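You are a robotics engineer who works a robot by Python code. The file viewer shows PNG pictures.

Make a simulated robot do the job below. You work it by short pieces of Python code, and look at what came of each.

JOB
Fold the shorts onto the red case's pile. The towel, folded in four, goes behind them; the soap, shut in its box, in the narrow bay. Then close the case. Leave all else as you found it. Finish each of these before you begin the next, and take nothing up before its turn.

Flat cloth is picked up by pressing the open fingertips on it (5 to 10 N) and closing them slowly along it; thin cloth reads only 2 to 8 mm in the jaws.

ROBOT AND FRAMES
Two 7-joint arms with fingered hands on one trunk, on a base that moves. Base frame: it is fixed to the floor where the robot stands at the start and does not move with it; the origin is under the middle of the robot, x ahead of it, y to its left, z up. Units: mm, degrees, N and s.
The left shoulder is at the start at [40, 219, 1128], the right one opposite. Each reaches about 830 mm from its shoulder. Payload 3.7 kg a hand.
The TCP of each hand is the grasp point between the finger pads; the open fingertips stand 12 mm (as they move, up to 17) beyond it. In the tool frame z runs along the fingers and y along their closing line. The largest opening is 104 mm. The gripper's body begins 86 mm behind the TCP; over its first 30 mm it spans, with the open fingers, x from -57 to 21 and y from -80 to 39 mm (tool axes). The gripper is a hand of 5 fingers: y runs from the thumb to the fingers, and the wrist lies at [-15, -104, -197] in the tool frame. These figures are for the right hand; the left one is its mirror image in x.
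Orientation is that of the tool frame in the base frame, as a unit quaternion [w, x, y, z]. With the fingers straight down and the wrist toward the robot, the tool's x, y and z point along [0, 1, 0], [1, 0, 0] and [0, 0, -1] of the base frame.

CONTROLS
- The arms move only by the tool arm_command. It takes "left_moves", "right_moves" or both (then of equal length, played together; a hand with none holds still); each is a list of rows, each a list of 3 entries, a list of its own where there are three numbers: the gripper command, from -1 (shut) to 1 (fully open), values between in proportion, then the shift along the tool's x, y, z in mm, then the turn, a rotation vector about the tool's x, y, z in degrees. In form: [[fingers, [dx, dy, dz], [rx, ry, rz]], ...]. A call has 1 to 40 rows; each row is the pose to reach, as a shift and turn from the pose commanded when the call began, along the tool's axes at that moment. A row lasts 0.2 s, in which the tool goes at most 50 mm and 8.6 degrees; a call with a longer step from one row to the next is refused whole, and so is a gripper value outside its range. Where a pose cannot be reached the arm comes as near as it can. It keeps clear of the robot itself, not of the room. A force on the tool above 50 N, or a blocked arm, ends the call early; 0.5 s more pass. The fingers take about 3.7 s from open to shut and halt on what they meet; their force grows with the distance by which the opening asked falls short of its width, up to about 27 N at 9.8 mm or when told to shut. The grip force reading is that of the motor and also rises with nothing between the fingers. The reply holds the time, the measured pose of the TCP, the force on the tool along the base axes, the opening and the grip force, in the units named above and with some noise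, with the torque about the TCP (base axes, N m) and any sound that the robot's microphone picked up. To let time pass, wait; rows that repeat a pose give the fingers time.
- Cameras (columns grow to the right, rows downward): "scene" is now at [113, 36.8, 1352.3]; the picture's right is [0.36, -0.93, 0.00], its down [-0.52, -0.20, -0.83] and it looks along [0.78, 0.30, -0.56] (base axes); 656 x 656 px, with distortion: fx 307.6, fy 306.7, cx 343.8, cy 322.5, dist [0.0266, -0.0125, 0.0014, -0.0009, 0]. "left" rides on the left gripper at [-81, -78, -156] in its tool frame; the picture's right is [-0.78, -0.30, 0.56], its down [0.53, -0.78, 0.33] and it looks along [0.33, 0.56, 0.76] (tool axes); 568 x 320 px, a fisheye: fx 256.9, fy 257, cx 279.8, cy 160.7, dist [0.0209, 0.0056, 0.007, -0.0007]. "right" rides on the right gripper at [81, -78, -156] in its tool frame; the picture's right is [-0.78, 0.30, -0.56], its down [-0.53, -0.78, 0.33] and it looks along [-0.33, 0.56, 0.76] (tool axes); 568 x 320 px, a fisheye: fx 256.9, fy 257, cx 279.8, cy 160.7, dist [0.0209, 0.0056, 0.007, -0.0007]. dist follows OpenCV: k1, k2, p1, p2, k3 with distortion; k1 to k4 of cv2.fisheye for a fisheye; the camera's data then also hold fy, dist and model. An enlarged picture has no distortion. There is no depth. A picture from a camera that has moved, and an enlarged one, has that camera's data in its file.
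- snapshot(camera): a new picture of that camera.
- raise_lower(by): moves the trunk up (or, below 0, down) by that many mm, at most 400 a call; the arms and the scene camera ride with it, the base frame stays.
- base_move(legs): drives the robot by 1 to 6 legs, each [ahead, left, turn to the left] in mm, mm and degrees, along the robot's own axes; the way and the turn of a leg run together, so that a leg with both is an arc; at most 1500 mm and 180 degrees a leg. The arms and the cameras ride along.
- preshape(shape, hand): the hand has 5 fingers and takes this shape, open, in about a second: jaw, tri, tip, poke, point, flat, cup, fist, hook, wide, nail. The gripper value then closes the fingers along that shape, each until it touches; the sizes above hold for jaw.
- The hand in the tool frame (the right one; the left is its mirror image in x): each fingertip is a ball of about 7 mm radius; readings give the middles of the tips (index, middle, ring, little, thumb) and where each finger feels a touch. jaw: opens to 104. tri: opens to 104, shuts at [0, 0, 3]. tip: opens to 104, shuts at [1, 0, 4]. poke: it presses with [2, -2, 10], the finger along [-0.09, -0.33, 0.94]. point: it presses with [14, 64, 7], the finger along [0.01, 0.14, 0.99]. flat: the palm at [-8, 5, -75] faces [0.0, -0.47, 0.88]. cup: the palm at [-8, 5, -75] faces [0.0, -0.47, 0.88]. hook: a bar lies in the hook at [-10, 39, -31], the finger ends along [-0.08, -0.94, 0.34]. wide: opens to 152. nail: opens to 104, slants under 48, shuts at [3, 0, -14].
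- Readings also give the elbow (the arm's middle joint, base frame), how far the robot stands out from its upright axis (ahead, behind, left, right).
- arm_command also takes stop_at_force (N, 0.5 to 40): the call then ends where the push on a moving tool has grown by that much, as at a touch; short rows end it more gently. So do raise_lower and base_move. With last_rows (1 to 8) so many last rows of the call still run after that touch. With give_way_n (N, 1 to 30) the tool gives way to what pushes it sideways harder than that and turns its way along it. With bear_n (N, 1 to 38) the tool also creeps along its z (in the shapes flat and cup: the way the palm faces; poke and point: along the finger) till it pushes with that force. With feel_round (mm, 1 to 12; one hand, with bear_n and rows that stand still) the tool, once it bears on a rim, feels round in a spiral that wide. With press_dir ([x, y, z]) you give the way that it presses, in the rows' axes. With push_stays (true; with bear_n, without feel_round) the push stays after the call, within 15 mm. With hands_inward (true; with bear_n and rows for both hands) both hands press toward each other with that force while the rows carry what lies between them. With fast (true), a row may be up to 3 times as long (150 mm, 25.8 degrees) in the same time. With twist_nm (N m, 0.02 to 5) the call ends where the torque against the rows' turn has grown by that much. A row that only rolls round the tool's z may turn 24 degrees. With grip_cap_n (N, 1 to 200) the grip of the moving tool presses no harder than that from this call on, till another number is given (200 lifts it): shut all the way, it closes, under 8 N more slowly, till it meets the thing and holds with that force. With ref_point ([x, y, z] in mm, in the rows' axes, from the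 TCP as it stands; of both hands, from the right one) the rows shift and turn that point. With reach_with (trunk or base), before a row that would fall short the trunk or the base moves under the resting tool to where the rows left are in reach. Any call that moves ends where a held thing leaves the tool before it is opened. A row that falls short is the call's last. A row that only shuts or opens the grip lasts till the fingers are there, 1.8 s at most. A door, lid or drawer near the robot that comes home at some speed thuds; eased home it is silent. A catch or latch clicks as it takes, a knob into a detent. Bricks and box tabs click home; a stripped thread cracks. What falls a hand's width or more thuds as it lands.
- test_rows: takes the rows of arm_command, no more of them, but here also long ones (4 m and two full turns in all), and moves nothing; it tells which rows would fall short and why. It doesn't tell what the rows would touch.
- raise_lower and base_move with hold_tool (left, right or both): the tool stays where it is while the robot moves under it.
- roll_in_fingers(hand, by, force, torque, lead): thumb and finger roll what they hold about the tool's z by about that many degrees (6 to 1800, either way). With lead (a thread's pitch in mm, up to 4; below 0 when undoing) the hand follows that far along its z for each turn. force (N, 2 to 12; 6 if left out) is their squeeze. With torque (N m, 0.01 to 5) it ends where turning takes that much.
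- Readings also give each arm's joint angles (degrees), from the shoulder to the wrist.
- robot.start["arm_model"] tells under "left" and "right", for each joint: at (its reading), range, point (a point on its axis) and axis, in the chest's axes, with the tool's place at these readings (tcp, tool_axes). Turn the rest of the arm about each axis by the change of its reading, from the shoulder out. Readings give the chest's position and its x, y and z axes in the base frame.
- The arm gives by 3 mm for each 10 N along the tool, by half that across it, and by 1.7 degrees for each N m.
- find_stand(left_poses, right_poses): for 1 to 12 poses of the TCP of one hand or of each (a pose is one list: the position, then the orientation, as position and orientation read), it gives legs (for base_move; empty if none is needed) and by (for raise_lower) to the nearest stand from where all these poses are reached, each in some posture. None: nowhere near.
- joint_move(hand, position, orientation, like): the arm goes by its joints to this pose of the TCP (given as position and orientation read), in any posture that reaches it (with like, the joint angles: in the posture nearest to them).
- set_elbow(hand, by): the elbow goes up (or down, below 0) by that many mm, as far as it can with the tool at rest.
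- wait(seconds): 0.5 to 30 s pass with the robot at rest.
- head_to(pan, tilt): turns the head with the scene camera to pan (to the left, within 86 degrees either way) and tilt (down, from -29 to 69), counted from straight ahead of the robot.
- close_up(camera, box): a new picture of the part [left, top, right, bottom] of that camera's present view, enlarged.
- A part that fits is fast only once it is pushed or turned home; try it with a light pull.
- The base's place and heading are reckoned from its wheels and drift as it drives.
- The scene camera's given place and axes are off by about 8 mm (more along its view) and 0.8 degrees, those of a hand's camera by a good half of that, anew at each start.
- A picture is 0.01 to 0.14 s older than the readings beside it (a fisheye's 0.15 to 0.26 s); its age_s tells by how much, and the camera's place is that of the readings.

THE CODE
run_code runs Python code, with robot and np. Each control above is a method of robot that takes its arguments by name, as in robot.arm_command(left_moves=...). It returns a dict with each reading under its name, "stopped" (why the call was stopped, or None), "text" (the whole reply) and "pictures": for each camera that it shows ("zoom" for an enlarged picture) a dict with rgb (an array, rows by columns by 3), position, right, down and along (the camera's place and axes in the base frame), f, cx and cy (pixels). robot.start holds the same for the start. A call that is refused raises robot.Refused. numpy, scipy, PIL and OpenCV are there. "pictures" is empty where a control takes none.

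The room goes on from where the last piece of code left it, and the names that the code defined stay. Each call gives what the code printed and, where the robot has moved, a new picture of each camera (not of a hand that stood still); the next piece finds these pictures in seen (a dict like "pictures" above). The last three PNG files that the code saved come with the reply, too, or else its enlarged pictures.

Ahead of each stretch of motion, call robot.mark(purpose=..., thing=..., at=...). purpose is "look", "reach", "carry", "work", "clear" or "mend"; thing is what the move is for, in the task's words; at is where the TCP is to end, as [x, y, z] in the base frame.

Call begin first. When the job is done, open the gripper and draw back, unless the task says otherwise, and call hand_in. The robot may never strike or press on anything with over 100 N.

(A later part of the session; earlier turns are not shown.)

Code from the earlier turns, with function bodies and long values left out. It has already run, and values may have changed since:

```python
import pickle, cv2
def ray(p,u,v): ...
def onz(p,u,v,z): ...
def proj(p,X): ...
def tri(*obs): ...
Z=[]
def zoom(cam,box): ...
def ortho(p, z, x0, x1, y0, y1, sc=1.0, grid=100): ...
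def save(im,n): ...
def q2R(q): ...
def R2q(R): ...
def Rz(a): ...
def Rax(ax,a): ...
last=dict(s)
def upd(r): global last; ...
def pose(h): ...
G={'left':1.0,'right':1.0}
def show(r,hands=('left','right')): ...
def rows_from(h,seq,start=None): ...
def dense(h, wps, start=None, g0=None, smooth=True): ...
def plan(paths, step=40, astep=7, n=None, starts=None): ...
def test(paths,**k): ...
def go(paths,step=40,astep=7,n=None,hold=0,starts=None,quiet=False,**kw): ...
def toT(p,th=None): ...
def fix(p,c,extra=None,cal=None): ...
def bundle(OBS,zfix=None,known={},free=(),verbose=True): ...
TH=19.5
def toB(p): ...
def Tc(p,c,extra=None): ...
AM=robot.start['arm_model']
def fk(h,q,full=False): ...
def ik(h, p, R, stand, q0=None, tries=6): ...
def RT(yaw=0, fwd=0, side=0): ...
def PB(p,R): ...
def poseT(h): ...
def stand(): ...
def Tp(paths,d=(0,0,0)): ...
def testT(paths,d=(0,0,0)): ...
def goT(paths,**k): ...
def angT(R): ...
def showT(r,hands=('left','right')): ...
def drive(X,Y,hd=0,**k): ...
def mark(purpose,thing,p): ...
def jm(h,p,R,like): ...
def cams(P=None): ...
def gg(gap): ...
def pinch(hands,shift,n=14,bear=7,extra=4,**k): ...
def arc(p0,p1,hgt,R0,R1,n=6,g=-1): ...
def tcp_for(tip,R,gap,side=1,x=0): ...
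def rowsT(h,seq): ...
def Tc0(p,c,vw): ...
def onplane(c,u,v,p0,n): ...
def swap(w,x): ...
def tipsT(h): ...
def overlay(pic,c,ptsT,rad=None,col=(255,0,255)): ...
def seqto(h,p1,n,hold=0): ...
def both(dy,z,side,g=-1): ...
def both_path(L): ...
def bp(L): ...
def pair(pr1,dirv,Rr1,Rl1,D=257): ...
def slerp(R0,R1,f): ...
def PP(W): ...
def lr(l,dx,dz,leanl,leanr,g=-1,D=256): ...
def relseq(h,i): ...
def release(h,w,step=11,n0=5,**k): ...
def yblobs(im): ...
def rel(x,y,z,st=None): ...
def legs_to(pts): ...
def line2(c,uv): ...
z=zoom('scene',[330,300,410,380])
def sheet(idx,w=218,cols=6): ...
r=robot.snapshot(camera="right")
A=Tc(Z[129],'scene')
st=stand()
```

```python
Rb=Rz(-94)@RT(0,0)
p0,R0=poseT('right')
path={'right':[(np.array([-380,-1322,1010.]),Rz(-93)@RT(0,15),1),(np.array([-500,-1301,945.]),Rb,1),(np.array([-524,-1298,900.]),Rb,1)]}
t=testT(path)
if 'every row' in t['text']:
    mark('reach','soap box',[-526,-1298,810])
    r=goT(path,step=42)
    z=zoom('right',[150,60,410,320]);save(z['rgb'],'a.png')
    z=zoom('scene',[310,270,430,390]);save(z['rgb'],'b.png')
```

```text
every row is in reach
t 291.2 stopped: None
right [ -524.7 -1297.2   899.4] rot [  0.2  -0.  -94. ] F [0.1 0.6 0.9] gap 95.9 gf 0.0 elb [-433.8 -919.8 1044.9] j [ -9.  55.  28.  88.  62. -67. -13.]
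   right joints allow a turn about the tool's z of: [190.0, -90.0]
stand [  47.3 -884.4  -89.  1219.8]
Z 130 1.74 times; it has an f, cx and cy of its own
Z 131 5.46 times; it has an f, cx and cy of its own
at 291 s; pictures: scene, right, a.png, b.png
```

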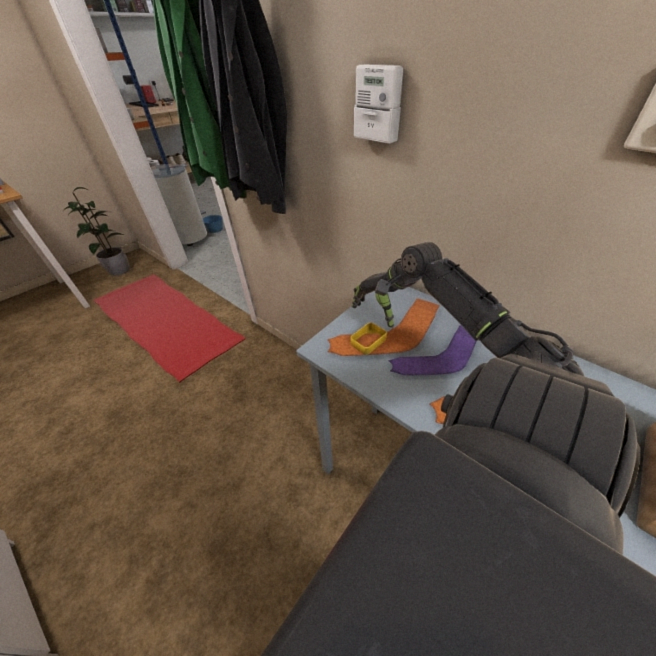

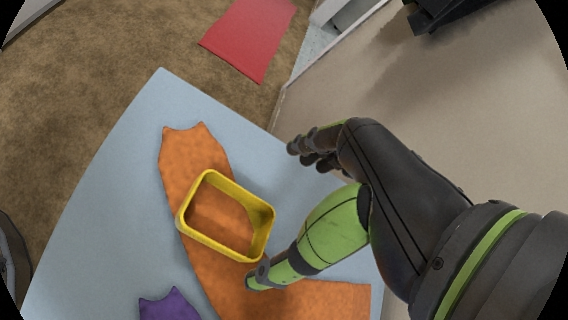

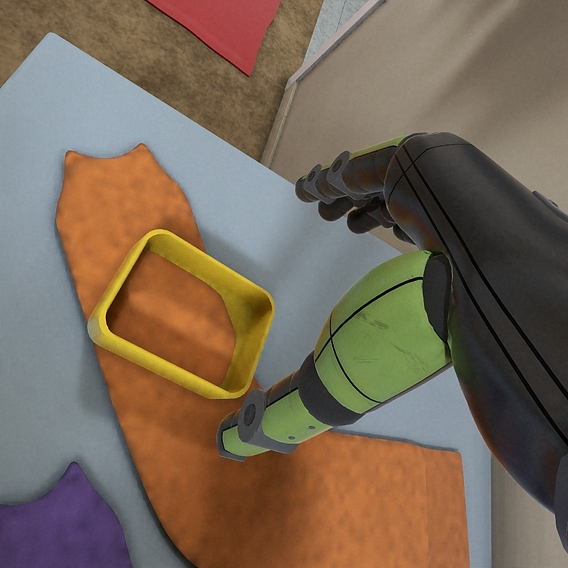

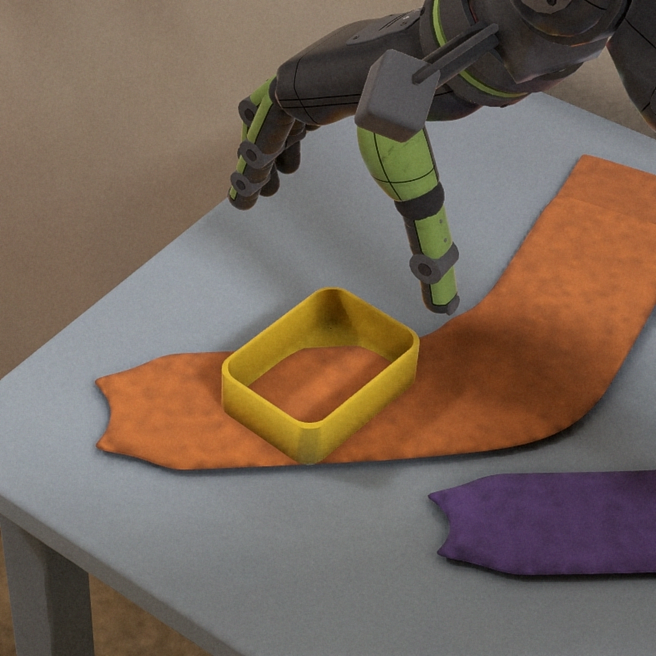

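```python
B=Tc(Z[130],'right');A=Tc(Z[131],'scene')
# rim corners (outer)
pairs=[((222,368),(157,230)),((333,288),(274,305)),((420,338),(239,397)),((309,429),(97,324))]
for a,b in pairs: print(tri((A,*a),(B,*b)))
for a,b in [((95,381),(143,144)),((96,449),(68,151)),((429,494),(74,461))]: print('sock',tri((A,*a),(B,*b)))
z=zoom('right',[165,160,285,280]);save(z['rgb'],'a.png');B2=Tc(z,'right')
save(np.hstack([ortho(B2,825,-600,-450,-1370,-1220,4,20),ortho(A,825,-600,-450,-1370,-1220,4,20)]),'b.png')
```

```text
(array([ -477.9, -1326.8,   830.8]), [1.8, 1.8])
(array([ -559.4, -1317.6,   831.9]), [2.0, 2.0])
(array([ -556.2, -1262.3,   830.3]), [3.3, 3.3])
(array([ -472.3, -1269.8,   829.3]), [2.7, 2.7])
sock (array([ -451.2, -1389.2,   802.4]), [1.6, 1.6])
sock (array([ -417.2, -1359.2,   800.6]), [2.2, 2.2])
sock (array([ -496.3, -1214.1,   799.1]), [3.5, 3.5])
Z 132 4.12 times; it has an f, cx and cy of its own
at 293 s; pictures: a.png, b.png
```

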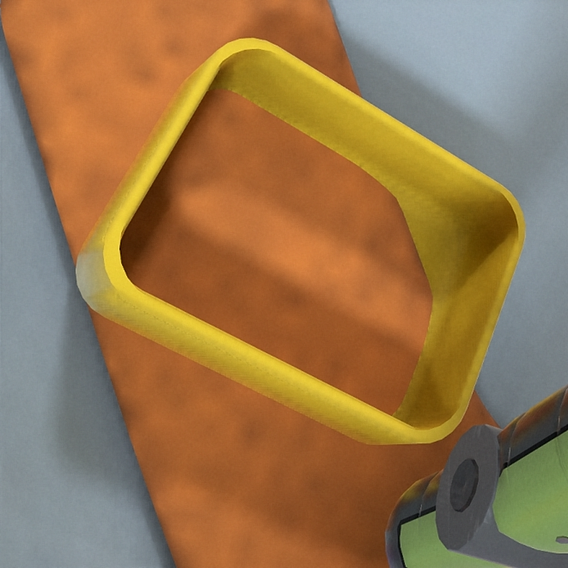

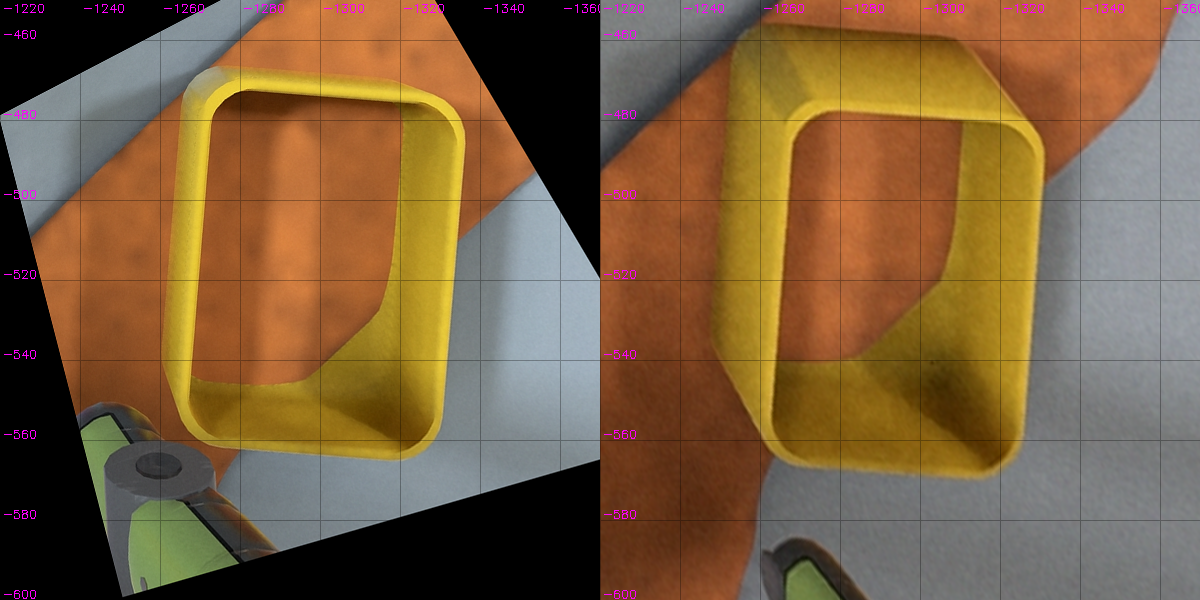

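```python
Rb=Rz(-95)@RT(0,0)
pg=np.array([-512,-1299,822.])
mark('reach','soap box',pg)
r=goT({'right':[(np.array([-513,-1299,860.]),Rb,gg(92)),(pg,Rb,gg(86))]},step=22)
r=upd(robot.arm_command(right_moves=[[gg(50),[0,0,0],[0,0,0]]]*2,grip_cap_n=8));G['right']=gg(50);showT(r,('right',))
print([l for l in r['text'].split('\n') if 'right_fingertips' in l])
```

```text
t 295.8 stopped: None
right [ -511.6 -1300.4   825.2] rot [ -0.4   0.1 -95. ] F [-0.1  0.7  0.3] gap 88.5 gf 0.0 elb [-412.3 -919.  1015. ] j [ -8.  49.  22.  84.  57. -58. -15.]
   right joints allow a turn about the tool's z of: [170.0, -80.0]
stand [  47.3 -884.4  -89.  1219.8]
t 297.3 stopped: None
right [ -511.8 -1300.3   825.1] rot [ -0.2   0.  -95. ] F [0.1 0.6 0.2] gap 60.8 gf 8.2 elb [-412.3 -919.  1015. ] j [ -8.  49.  22.  84.  57. -58. -15.]
   left_mean force: [1.13, -0.25, -0.66]
   right_mean force: [-0.17, 0.6, 0.29]
   right_touch: [[5.7, 35.2, 3.9], [-11.2, 32.8, 3.8], [-28.3, 32.3, 0.3], -, [1.6, -31.7, 2.8]]
   right joints allow a turn about the tool's z of: [170.0, -80.0]
stand [  47.3 -884.4  -89.  1219.8]
['right_fingertips: [[6.3, 39.2, 4.4], [-10.5, 38.1, 3.6], [-27.6, 38.0, -0.2], [-43.9, 35.9, -12.3], [0.9, -38.0, 2.8]]']
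at 297 s; pictures: scene, right
```

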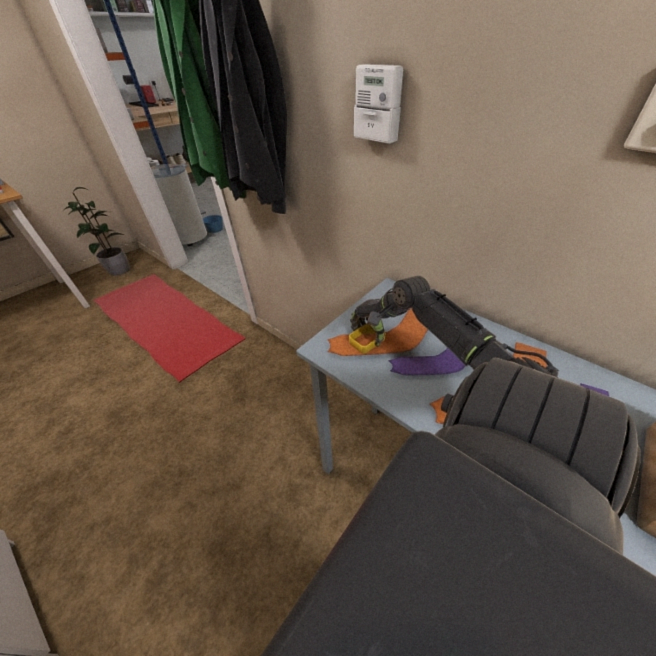

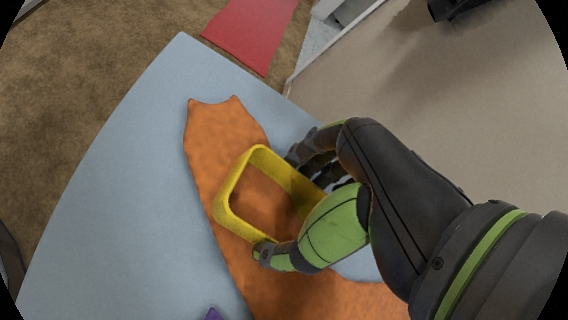

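```python
p,R=poseT('right')
mark('carry','soap box',p+[0,0,70])
r=goT({'right':[(p+[0,0,70],R,gg(50))]},step=18)
z=zoom('scene',[310,270,430,390]);save(z['rgb'],'b.png')
z=zoom('right',[190,110,370,290]);save(z['rgb'],'a.png')
```

```text
t 299.4 stopped: None
right [ -511.4 -1300.7   894.7] rot [ -0.2   0.  -95. ] F [0.  0.6 0. ] gap 60.6 gf 7.4 elb [-430.5 -919.1 1039.1] j [-10.  54.  27.  91.  59. -66.  -9.]
   right_touch: [[5.1, 33.1, 4.0], [-11.5, 32.5, 3.7], [-26.8, 32.3, 0.7], -, [0.7, -31.6, 3.4]]
   right joints allow a turn about the tool's z of: [190.0, -100.0]
stand [  47.3 -884.4  -89.  1219.8]
Z 133 5.46 times; it has an f, cx and cy of its own
Z 134 2.78 times; it has an f, cx and cy of its own
at 299 s; pictures: scene, right, b.png, a.png
```

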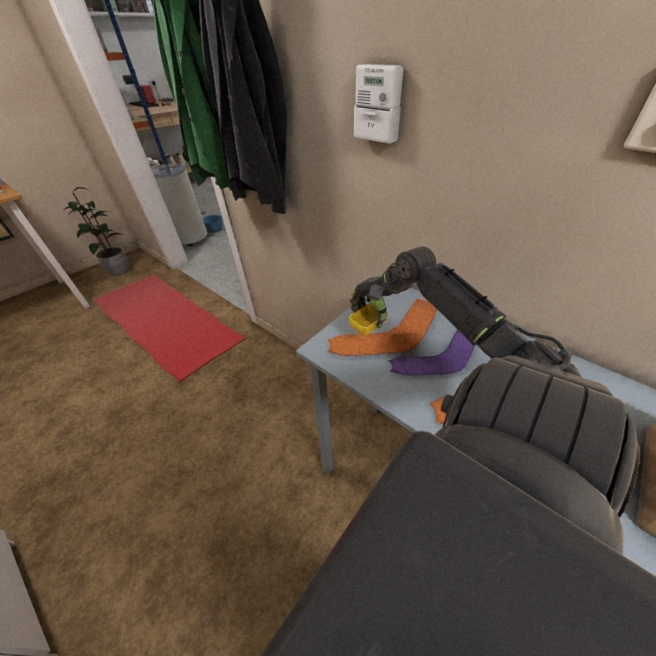

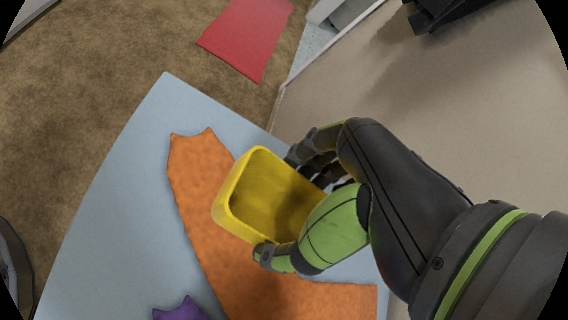

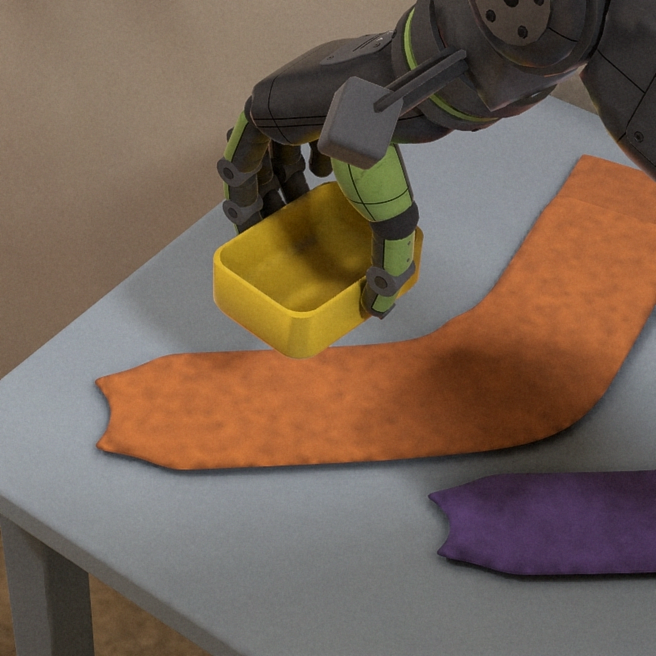

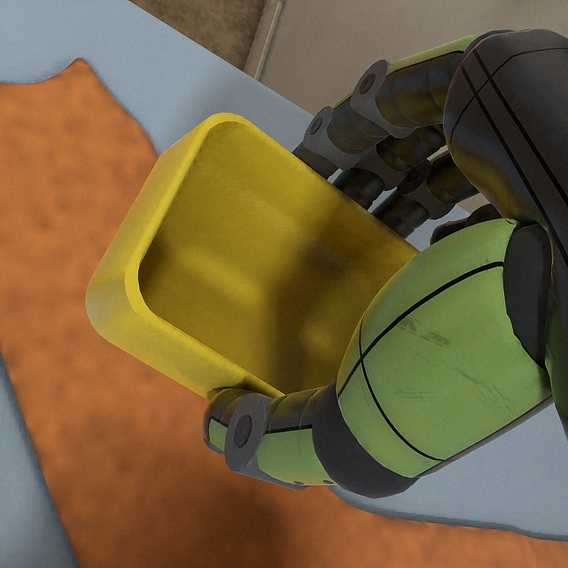

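```python
st=stand();qa=np.array(last['right_joint angles']);qb=np.array([2.6,18.7,-8.2,138.0,-7.3,-55.4,23.9])
C=Rz(st[2]);o=np.array([st[0],st[1],st[3]])
zs=[]
for s in np.linspace(0,1,9):
    P,Rt=fk('right',qa+(qb-qa)*s);print((C@P+o).round(0));zs.append((C@P+o)[2])
pt=rel(490,-210,1058);Rt=Rz(st[2])@RT(0,48)
print(pt)
if min(zs)>880:
    mark('carry','soap box',pt)
    r=jm('right',pt,Rt,qb)
    print(r['text'])
```

```text
[ -513. -1301.   896.]
[ -476. -1315.   881.]
[ -434. -1331.   876.]
[ -388. -1348.   880.]
[ -339. -1364.   895.]
[ -289. -1377.   922.]
[ -240. -1384.   959.]
[ -195. -1385.  1005.]
[ -156. -1377.  1060.]
[ -154.1 -1378.   1058. ]
at 299 s; pictures: none, as the robot has not moved
```

```python
mark('carry','soap box',pt)
r=jm('right',pt,Rt,qb)
print(r['text'])
```

```text
t 302.7 stopped: None
right [ -154.2 -1378.5  1057.8] rot [-36.9 -37.5 -83.4] F [-1.4 -0.6  0.5] gap 61.8 gf 8.0 elb [ -441.5 -1046.6  1110.2] j [ 43.  63. -65. 138. -20. -70.  85.]
   right_touch: [[6.2, 32.9, 4.5], [-11.4, 32.7, 3.6], [-27.3, 32.0, 0.6], -, [-0.6, -31.5, 3.1]]
stand [  47.3 -884.4  -89.  1219.7]
t: 302.7
left_position: [709.6, -1200.0, 1057.4]
left_orientation: [0.4, 0.899, 0.162, 0.072]
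left_contact_force: [0.9, -0.2, -0.5]
left_ft_torque: [-0.07, 0.01, -0.11]
left_finger_gap: 51.5
left_gripper_force: 0.1
left_shape: jaw
left_fingertips: [[-5.7, 33.5, 3.9], [11.4, 33.1, 4.0], [28.2, 32.5, 0.3], [43.4, 35.1, -12.0], [0.4, -33.9, 2.9]]
left_joint angles: [1.8, 15.6, -6.0, 138.1, -4.9, -54.7, 19.1]
left_elbow: [648.0, -772.8, 915.1]
right_position: [314.8, -1350.9, 1057.8]
right_orientation: [0.398, 0.9, 0.162, 0.072]
right_contact_force: [-1.1, -1.0, 0.5]
right_ft_torque: [0.14, 0.0, 0.21]
right_finger_gap: 61.8
right_gripper_force: 8.0
right_shape: jaw
right_fingertips: [[6.3, 39.2, 4.4], [-10.5, 38.1, 3.6], [-26.5, 36.8, -0.1], [-43.9, 35.9, -12.3], [0.9, -38.0, 2.8]]
right_touch: [[6.2, 32.9, 4.5], [-11.4, 32.7, 3.6], [-27.3, 32.0, 0.6], -, [-0.6, -31.5, 3.1]]
right_joint angles: [43.1, 63.1, -64.6, 137.7, -19.6, -69.8, 85.2]
right_elbow: [-66.8, -1133.9, 1110.2]
trunk travel left (down, up): [-457.0, 14.0]
robot x, y, heading: [339.8, -817.9, -69.5]
stands out: [530.0, 300.0, 360.0, 560.0]
chest position: [340.4, -816.3, 1219.7]
chest axes: [[0.3514, -0.9362, -0.0011], [0.9362, 0.3514, 0.0007], [-0.0003, -0.0013, 1.0]]
head pan, tilt: [-52.0, 42.0]
at 303 s; pictures: scene, right
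```

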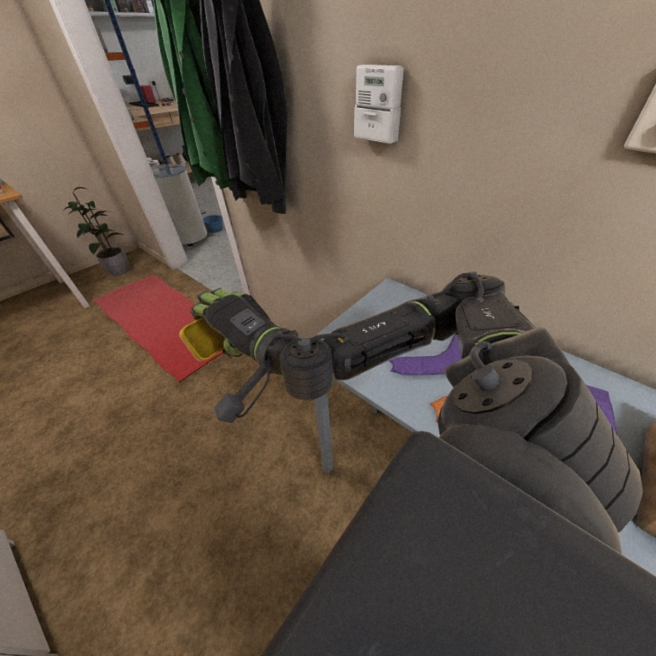

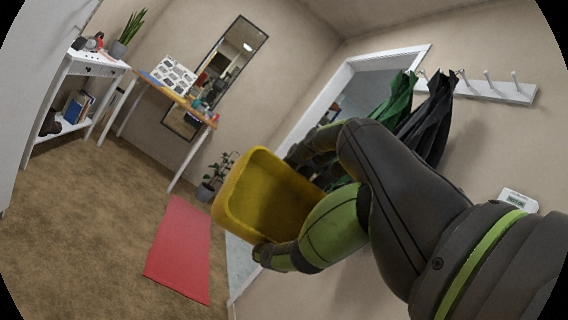

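```python
r=upd(robot.set_elbow(hand='right',by=-190));showT(r,('right',));print(r['stands out'])
L=legs_to([(42,-140,-90),(40,605,-90)]);print(L)
```

```text
t 304.8 stopped: None
right [ -153.4 -1378.7  1058.1] rot [-37.2 -37.8 -83.6] F [-1.5 -0.2  0.6] gap 61.9 gf 7.8 elb [-274.  -962.7  922.9] j [  3.  20.  -9. 138.  -8. -55.  25.]
   right_touch: [[6.1, 33.0, 4.7], [-11.3, 33.6, 3.8], [-27.4, 31.6, 0.7], -, [-0.7, -31.9, 3.5]]
stand [  47.3 -884.3  -89.  1219.9]
[530.0, 300.0, 360.0, 390.0]
[[-744.3273572337913, 1.195377351340401, -1.0], [-745.0, -1.9999999999998346, 0.0]]
at 305 s; pictures: scene
```

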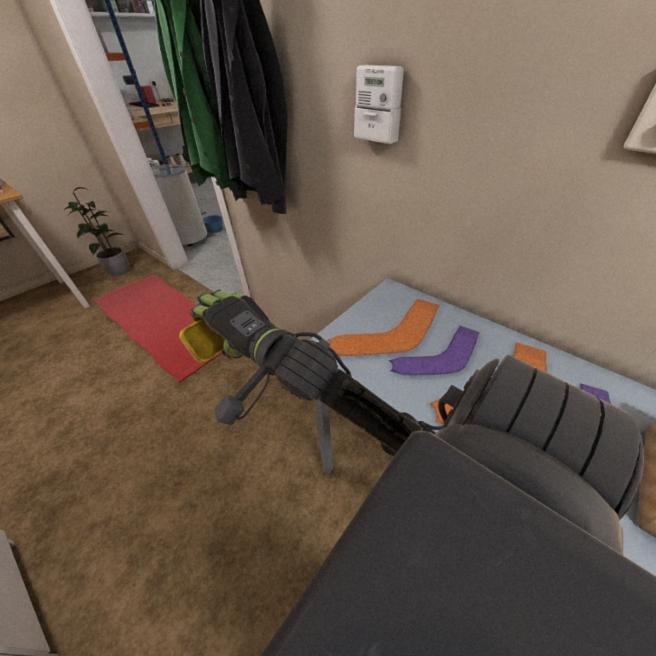

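```python
for st_ in [(200,616,0,1220),(240,616,0,1220),(240,616,0,1150),(280,616,0,1220)]:
    print(st_)
    for h,nm,p,R in [('left','soap8',[920,750,820],RT(8)),('left','soap-82',[920,750,820],RT(-82)),('right','soap8',[920,750,820],RT(8)),('right','soap98',[920,750,820],RT(98)),('right','lid84',[897,585,815],RT(84)),('right','lid-6',[897,585,815],RT(-6)),('right','bay',[813,320,835],RT(0)),('right','box90',[720,600,825],RT(90))]:
        print('  ',h,nm,*ik(h,p,R,st_,last[h+'_joint angles'],tries=3))
```

```text
(200, 616, 0, 1220)
   left soap8 4.2 [ 69.  -4. -65.   8.  42. -38.  32.] [ 535.  792. 1114.]
   left soap-82 64.7 [  73.    4. -110.    8.  -31.   52.   83.] [ 540.  838. 1121.]
   right soap8 66.0 [ 67. -23. -84.   8.  41. -28.  46.] [ 501.  538. 1111.]
   right soap98 113.9 [ 69. -17. -73.   8. 105. -41. -91.] [ 519.  506. 1120.]
   right lid84 57.4 [ 68.  -5. -39.   8.  74. -53. -89.] [ 536.  438. 1116.]
   right lid-6 6.2 [ 67. -14. -61.   8.  28. -40.  43.] [ 522.  489. 1111.]
   right bay 0.0 [ 33.  19.  -9.  73.  19. -67.   3.] [420. 297. 979.]
   right box90 0.0 [ 45.   8. -37.  62.  63. -79. -63.] [ 472.  366. 1007.]
(240, 616, 0, 1220)
   left soap8 0.0 [ 49.  -1. -20.  45.  -1. -58.  27.] [ 530.  821. 1027.]
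   left soap-82 39.7 [  72.    5. -107.    8.  -34.   58.   84.] [ 579.  841. 1120.]
   right soap8 39.6 [ 67. -23. -89.  11.  46. -33.  48.] [ 540.  538. 1110.]
   right soap98 88.5 [ 69. -18. -73.   8. 103. -45. -90.] [ 557.  510. 1120.]
   right lid84 32.5 [ 67.  -6. -36.   8.  71. -59. -88.] [ 575.  438. 1115.]
   right lid-6 0.0 [ 51.  -7. -37.  42.   1. -60.  42.] [ 533.  445. 1036.]
   right bay 0.0 [ 26.  22.  -9.  85.  21. -70.   7.] [425. 280. 963.]
   right box90 0.0 [ 36.   8. -32.  75.  56. -84. -59.] [478. 363. 975.]
(240, 616, 0, 1150)
   left soap8 0.0 [ 51.   0. -20.  55.   0. -70.  25.] [536. 828. 965.]
   left soap-82 27.9 [  79.    5. -105.    8.  -37.   66.   89.] [ 589.  843. 1084.]
   right soap8 24.8 [ 75. -23. -89.  14.  54. -42.  44.] [ 552.  538. 1075.]
   right soap98 75.7 [ 75. -18. -63.   8.  94. -53. -85.] [ 567.  510. 1082.]
   right lid84 20.0 [ 74.  -6. -31.   8.  66. -68. -84.] [ 585.  438. 1079.]
   right lid-6 0.0 [ 53.  -5. -35.  53.   2. -72.  39.] [540. 435. 974.]
   right bay 0.0 [ 31.  25. -10.  91.  24. -81.  10.] [444. 264. 913.]
   right box90 0.0 [ 42.  12. -36.  83.  63. -88. -49.] [502. 342. 931.]
(280, 616, 0, 1220)
   left soap8 0.0 [ 39.   1. -20.  62.  -3. -66.  28.] [535. 833. 988.]
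   left soap-82 15.5 [  72.    5. -105.    8.  -36.   64.   85.] [ 619.  844. 1117.]
   right soap8 15.6 [ 67. -23. -89.  16.  45. -40.  50.] [ 580.  538. 1109.]
   right soap98 64.2 [ 69. -18. -74.   8. 104. -50. -88.] [ 596.  513. 1119.]
   right lid84 8.4 [ 71.  -4. -98.   8. -46.  61.  92.] [ 615.  438. 1113.]
   right lid-6 0.0 [ 42.  -4. -36.  60.  -3. -68.  42.] [541. 429. 996.]
   right bay 0.0 [ 19.  25.  -9.  95.  22. -73.  10.] [429. 263. 953.]
   right box90 0.0 [ 33.  15. -39.  86.  61. -80. -51.] [501. 327. 969.]
at 305 s; pictures: none, as the robot has not moved
```

```python
mark('carry','soap box',[530,395,1058])
L=legs_to([(40,605,-90),(40,605,0)]);print(L)
r=upd(robot.base_move(legs=L));showT(r,('right',))
if r['stopped'] is None:
    r=upd(robot.head_to(pan=0,tilt=42))
```

```text
[[-1489.3258987654851, 5.69677958484704, -1.0], [0.0, 0.0, 90.0]]
t 316.6 stopped: None
right [ 558.1  395.7 1060.6] rot [ -0.2 -48.   -0.6] F [ 0.3 -1.4  0.5] gap 60.8 gf 7.9 elb [135.8 290.3 921.9] j [  2.  20. -10. 139.  -9. -56.  25.]
   right_touch: [[5.3, 33.3, 4.3], [-11.0, 32.1, 4.5], [-26.8, 32.1, 0.0], -, [0.9, -32.2, 3.5]]
stand [  68.5  614.4   -0.7 1225.1]
at 318 s; pictures: scene, right, left
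```

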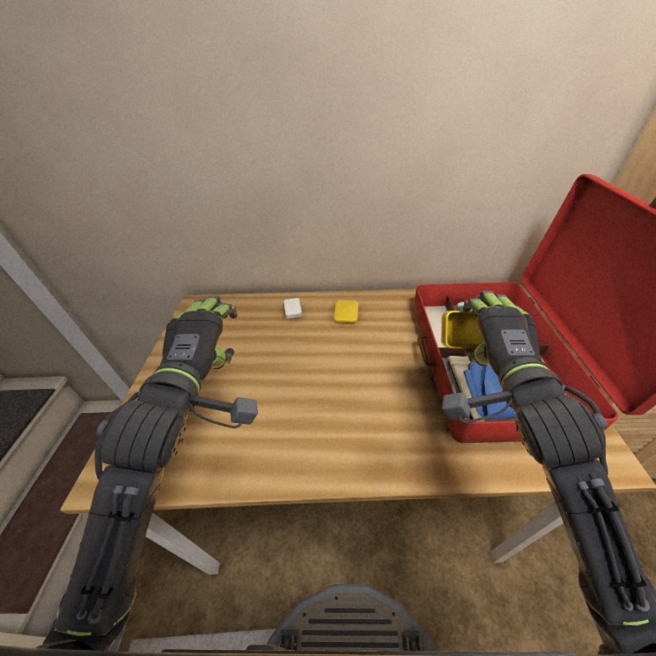

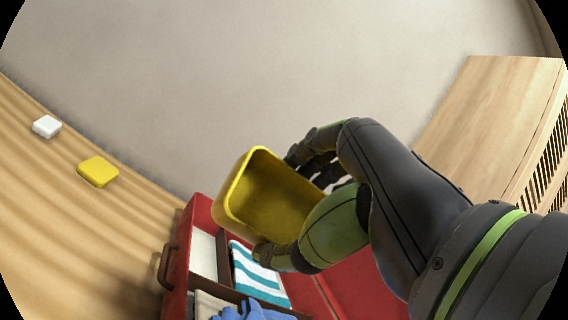

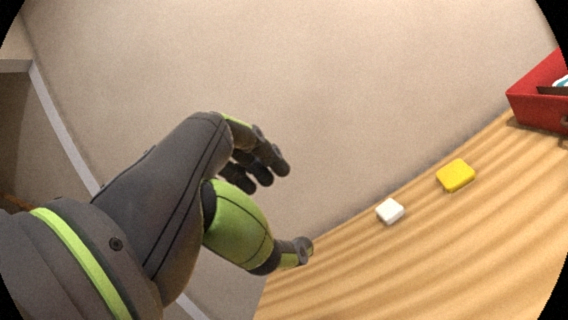

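```python
C=cams()
save(ortho(C['scene'],802,250,1100,-50,1200,1,100),'a.png')
print(tri((C['scene'],292,305),(C['left'],390,207),(C['right'],46,123)))
print(tri((C['scene'],346,309),(C['left'],455,172),(C['right'],97,168)))
print(onz(C['scene'],[62,400,640],[509,498,487],802))
```

```text
(array([895.4, 770.4, 842.2]), [2.6, 1.9, 1.4])
(array([888.6, 610.6, 830.3]), [4.8, 2.3, 2.7])
[[ 369.5 1131.   802. ]
 [ 378.9  511.4  802. ]
 [ 395.4   57.8  802. ]]
at 318 s; pictures: a.png
```

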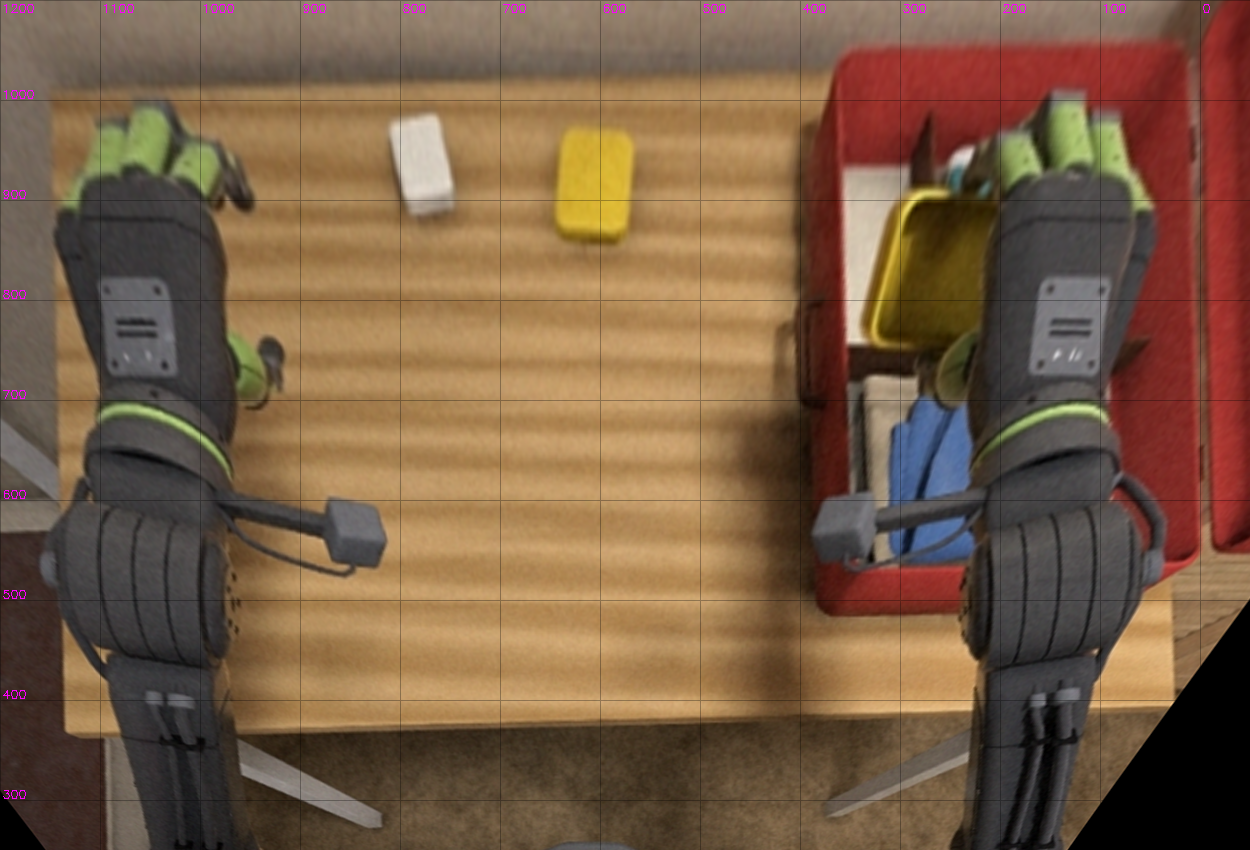

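```python
mark('carry','soap box',[710,427,1058])
r=drive(214,625,1.4)
showT(r)
z=zoom('scene',[250,290,410,450]);save(z['rgb'],'a.png')
```

```text
drive None [ 209.4  624.2    1.6 1222.5]
t 320.3 stopped: None
left [ 695.4  848.4 1060. ] rot [  0.5 -48.    1.3] F [ 0.6  0.8 -0.8] gap 51.5 gf 0.1 elb [254.  929.7 914. ] j [ -2.  16.  -5. 143.  -6. -55.  19.]
right [ 709.9  426.5 1061.1] rot [  0.8 -48.    1.6] F [ 0.1 -1.3  0.6] gap 60.8 gf 7.6 elb [278.1 297.2 923. ] j [ -0.  21.  -8. 143.  -8. -56.  26.]
   right_touch: [[6.1, 33.0, 4.2], [-11.1, 31.7, 3.6], [-28.0, 31.8, -0.2], -, [0.9, -32.5, 3.7]]
stand [ 209.4  624.2    1.6 1222.5]
Z 135 4.11 times; it has an f, cx and cy of its own
at 320 s; pictures: scene, right, left, a.png
```

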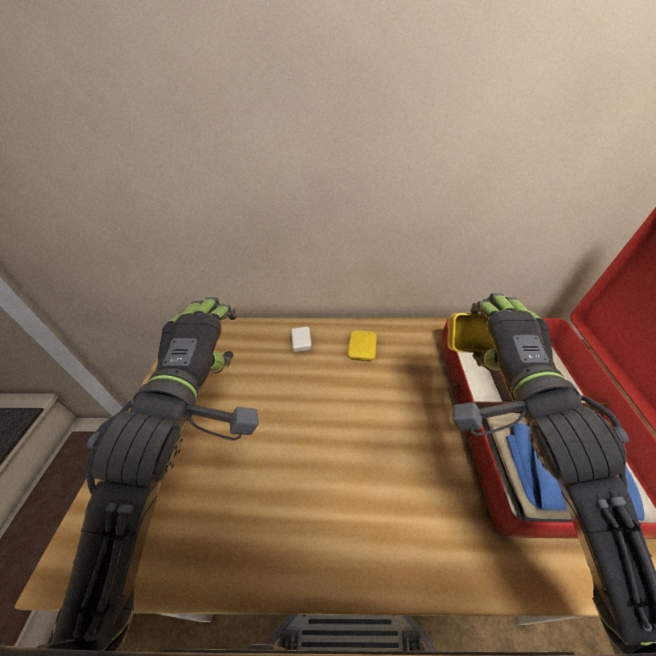

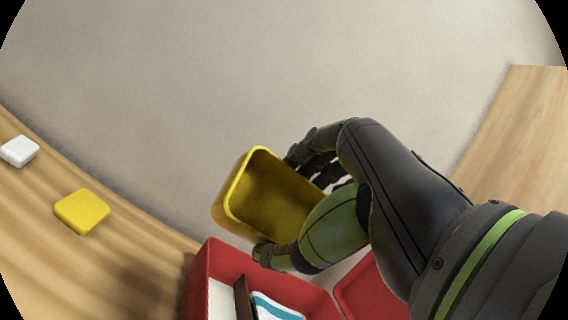

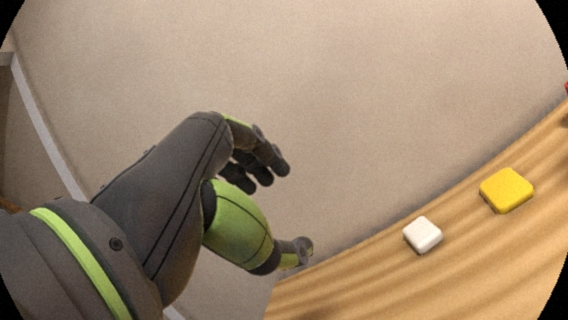

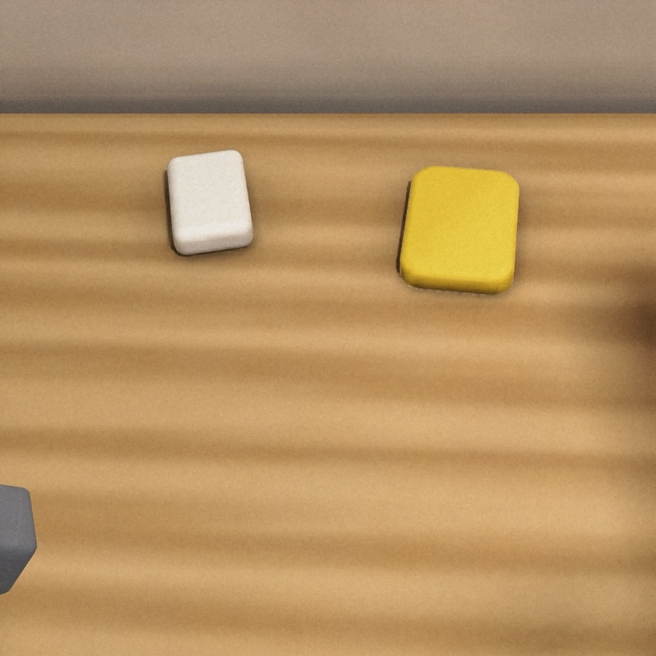

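```python
S=Tc(Z[135],'scene')
zl=zoom('left',[385,150,555,280]);L1=Tc(zl,'left')
zr=zoom('right',[0,115,130,245]);R1=Tc(zr,'right')
save(np.hstack([ortho(c,822,860,990,720,830,3.5,20) for c in (S,L1,R1)]),'a.png')
save(np.hstack([ortho(c,815,840,970,550,660,3.5,20) for c in (S,L1,R1)]),'b.png')
```

```text
Z 136 1.53 times; it has an f, cx and cy of its own
Z 137 1.87 times; it has an f, cx and cy of its own
at 320 s; pictures: a.png, b.png
```

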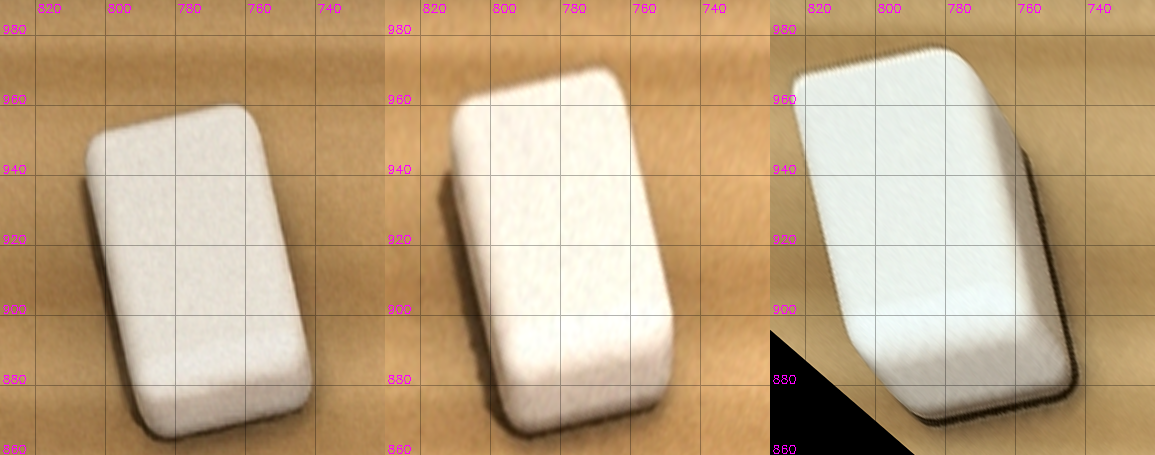

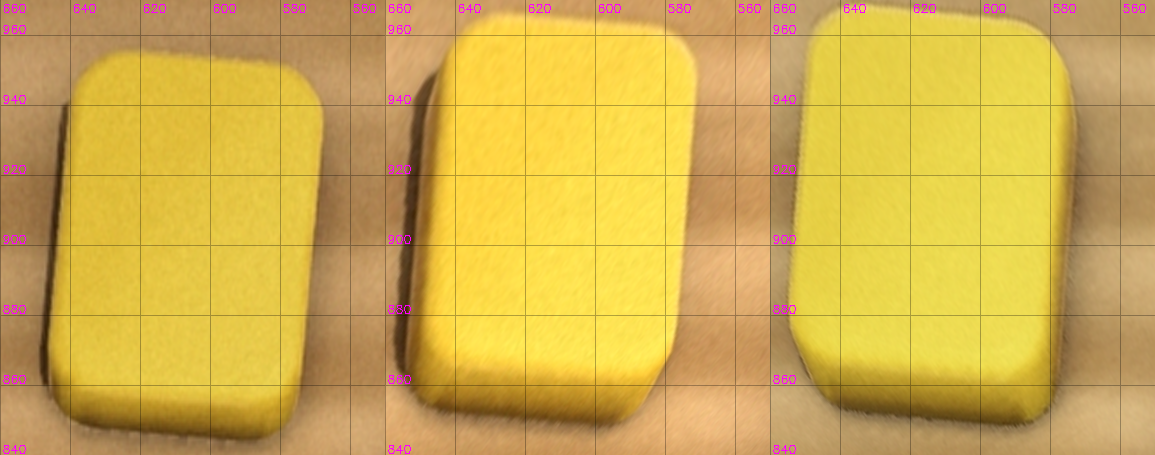

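```python
Rbx=RT(88);Rs=Rz(11.5)@RT(0,3)
path={'right':[(np.array([700,540,985.]),Rz(45)@RT(0,18),gg(50)),(np.array([690,612,905.]),Rz(82)@RT(0,2),gg(50)),(np.array([690,622,842.]),Rbx,gg(50))],
      'left':[(np.array([800,815,1000.]),Rz(6)@RT(0,25),1),(np.array([885,783,935.]),Rz(10)@RT(0,7),1),(np.array([908,777,890.]),Rs,1)]}
t=testT(path)
t2=testT({'left':path['left']+[(np.array([915,777,820.]),Rs,1)]})
```

```text
every row is in reach
every row is in reach
at 320 s; pictures: scene
```

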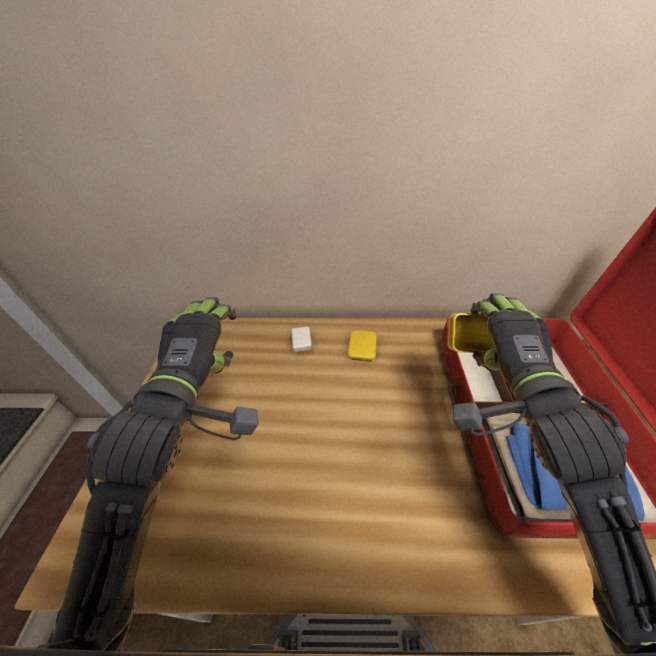

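```python
st=stand();q=last['right_joint angles']
sq=plan(Tp(path),40,7,None,None)
for p,R,g in sq['right'][::2]+[sq['right'][-1]]:
    e,q,el=ik('right',toT(p),Rz(-TH)@R,st,q,tries=1);print(toT(p).round(0),e,q,el)
```

```text
[ 709.  437. 1056.] 0.0 [  5.  23. -10. 136.  -2. -57.  24.] [305. 286. 932.]
[ 707.  461. 1043.] 0.0 [ 10.  28. -13. 135.  10. -60.  21.] [325. 262. 948.]
[ 705.  486. 1026.] 0.0 [ 15.  32. -17. 131.  23. -62.  16.] [349. 244. 966.]
[ 703.  513. 1007.] 0.0 [ 22.  34. -21. 125.  36. -64.   9.] [377. 239. 981.]
[700. 539. 986.] 0.0 [ 29.  33. -27. 117.  49. -67.   1.] [407. 245. 994.]
[696. 565. 965.] 0.0 [ 35.  31. -33. 110.  57. -69. -10.] [ 433.  257. 1005.]
[693. 590. 943.] 0.0 [ 41.  28. -40. 102.  64. -72. -21.] [ 458.  275. 1016.]
[690. 608. 916.] 0.0 [ 46.  24. -46.  92.  69. -73. -31.] [ 479.  295. 1026.]
[690. 619. 871.] 0.0 [ 47.  21. -51.  84.  72. -72. -41.] [ 484.  312. 1025.]
[690. 622. 842.] 0.0 [ 46.  20. -54.  79.  72. -69. -46.] [ 485.  320. 1021.]
at 320 s; pictures: none, as the robot has not moved
```

```python
mark('carry','soap box',[690,622,828])
r=goT(path,step=40,astep=7.5)
if r['stopped'] is None:
    p,R=poseT('right')
    r=goT({'right':[(np.array([690,622,820.]),Rbx,gg(50))]},step=3,stop_at_force=2.5)
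z=zoom('left',[200,90,420,310]);save(z['rgb'],'a.png')
```

```text
t 324.2 stopped: None
right [688.9 621.9 842.6] rot [ 0.2 -0.  87.7] F [-0.6  0.  -0.2] gap 60.8 gf 7.8 elb [ 466.7  314.2 1001. ] j [ 41.  21. -49.  89.  67. -73. -42.]
left [906.6 781.1 885.2] rot [ 0.9 -2.3 12. ] F [ 0.4  0.6 -0.6] gap 102.3 gf 0.1 elb [ 499.5  880.7 1033.9] j [ 51.   7. -34.  63.   6. -72.  38.]
   right_touch: [[6.7, 31.8, 3.5], [-10.9, 31.4, 4.7], [-26.8, 32.3, 0.3], -, [0.9, -32.4, 2.7]]
   left joints allow a turn about the tool's z of: [60.0, -40.0]
   right joints allow a turn about the tool's z of: [130.0, -90.0]
stand [ 209.3  624.3    1.6 1222.5]
t 326.3 stopped: stopped in row 8 (right hand): the force on the tool changed by as much as was asked; the commanded pose now lies on the row's line, as far along as the tool got
right [689.8 621.7 827. ] rot [ 0.3  0.2 88.1] F [-0.7 -0.2  0.1] gap 60.6 gf 8.0 elb [463.3 316.4 996.8] j [ 40.  20. -49.  87.  66. -72. -44.]
   right_touch: [[4.9, 32.8, 4.7], [-10.9, 32.1, 4.0], [-26.7, 32.1, -0.4], -, [0.2, -33.0, 3.2]]
   right joints allow a turn about the tool's z of: [120.0, -80.0]
   stopped in row 8 (right hand): the force on the tool changed by as much as was asked; the commanded pose now lies on the row's line, as far along as the tool got
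stand [ 209.3  624.3    1.6 1222.5]
Z 138 2.12 times; it has an f, cx and cy of its own
at 326 s; pictures: scene, right, left, a.png
```

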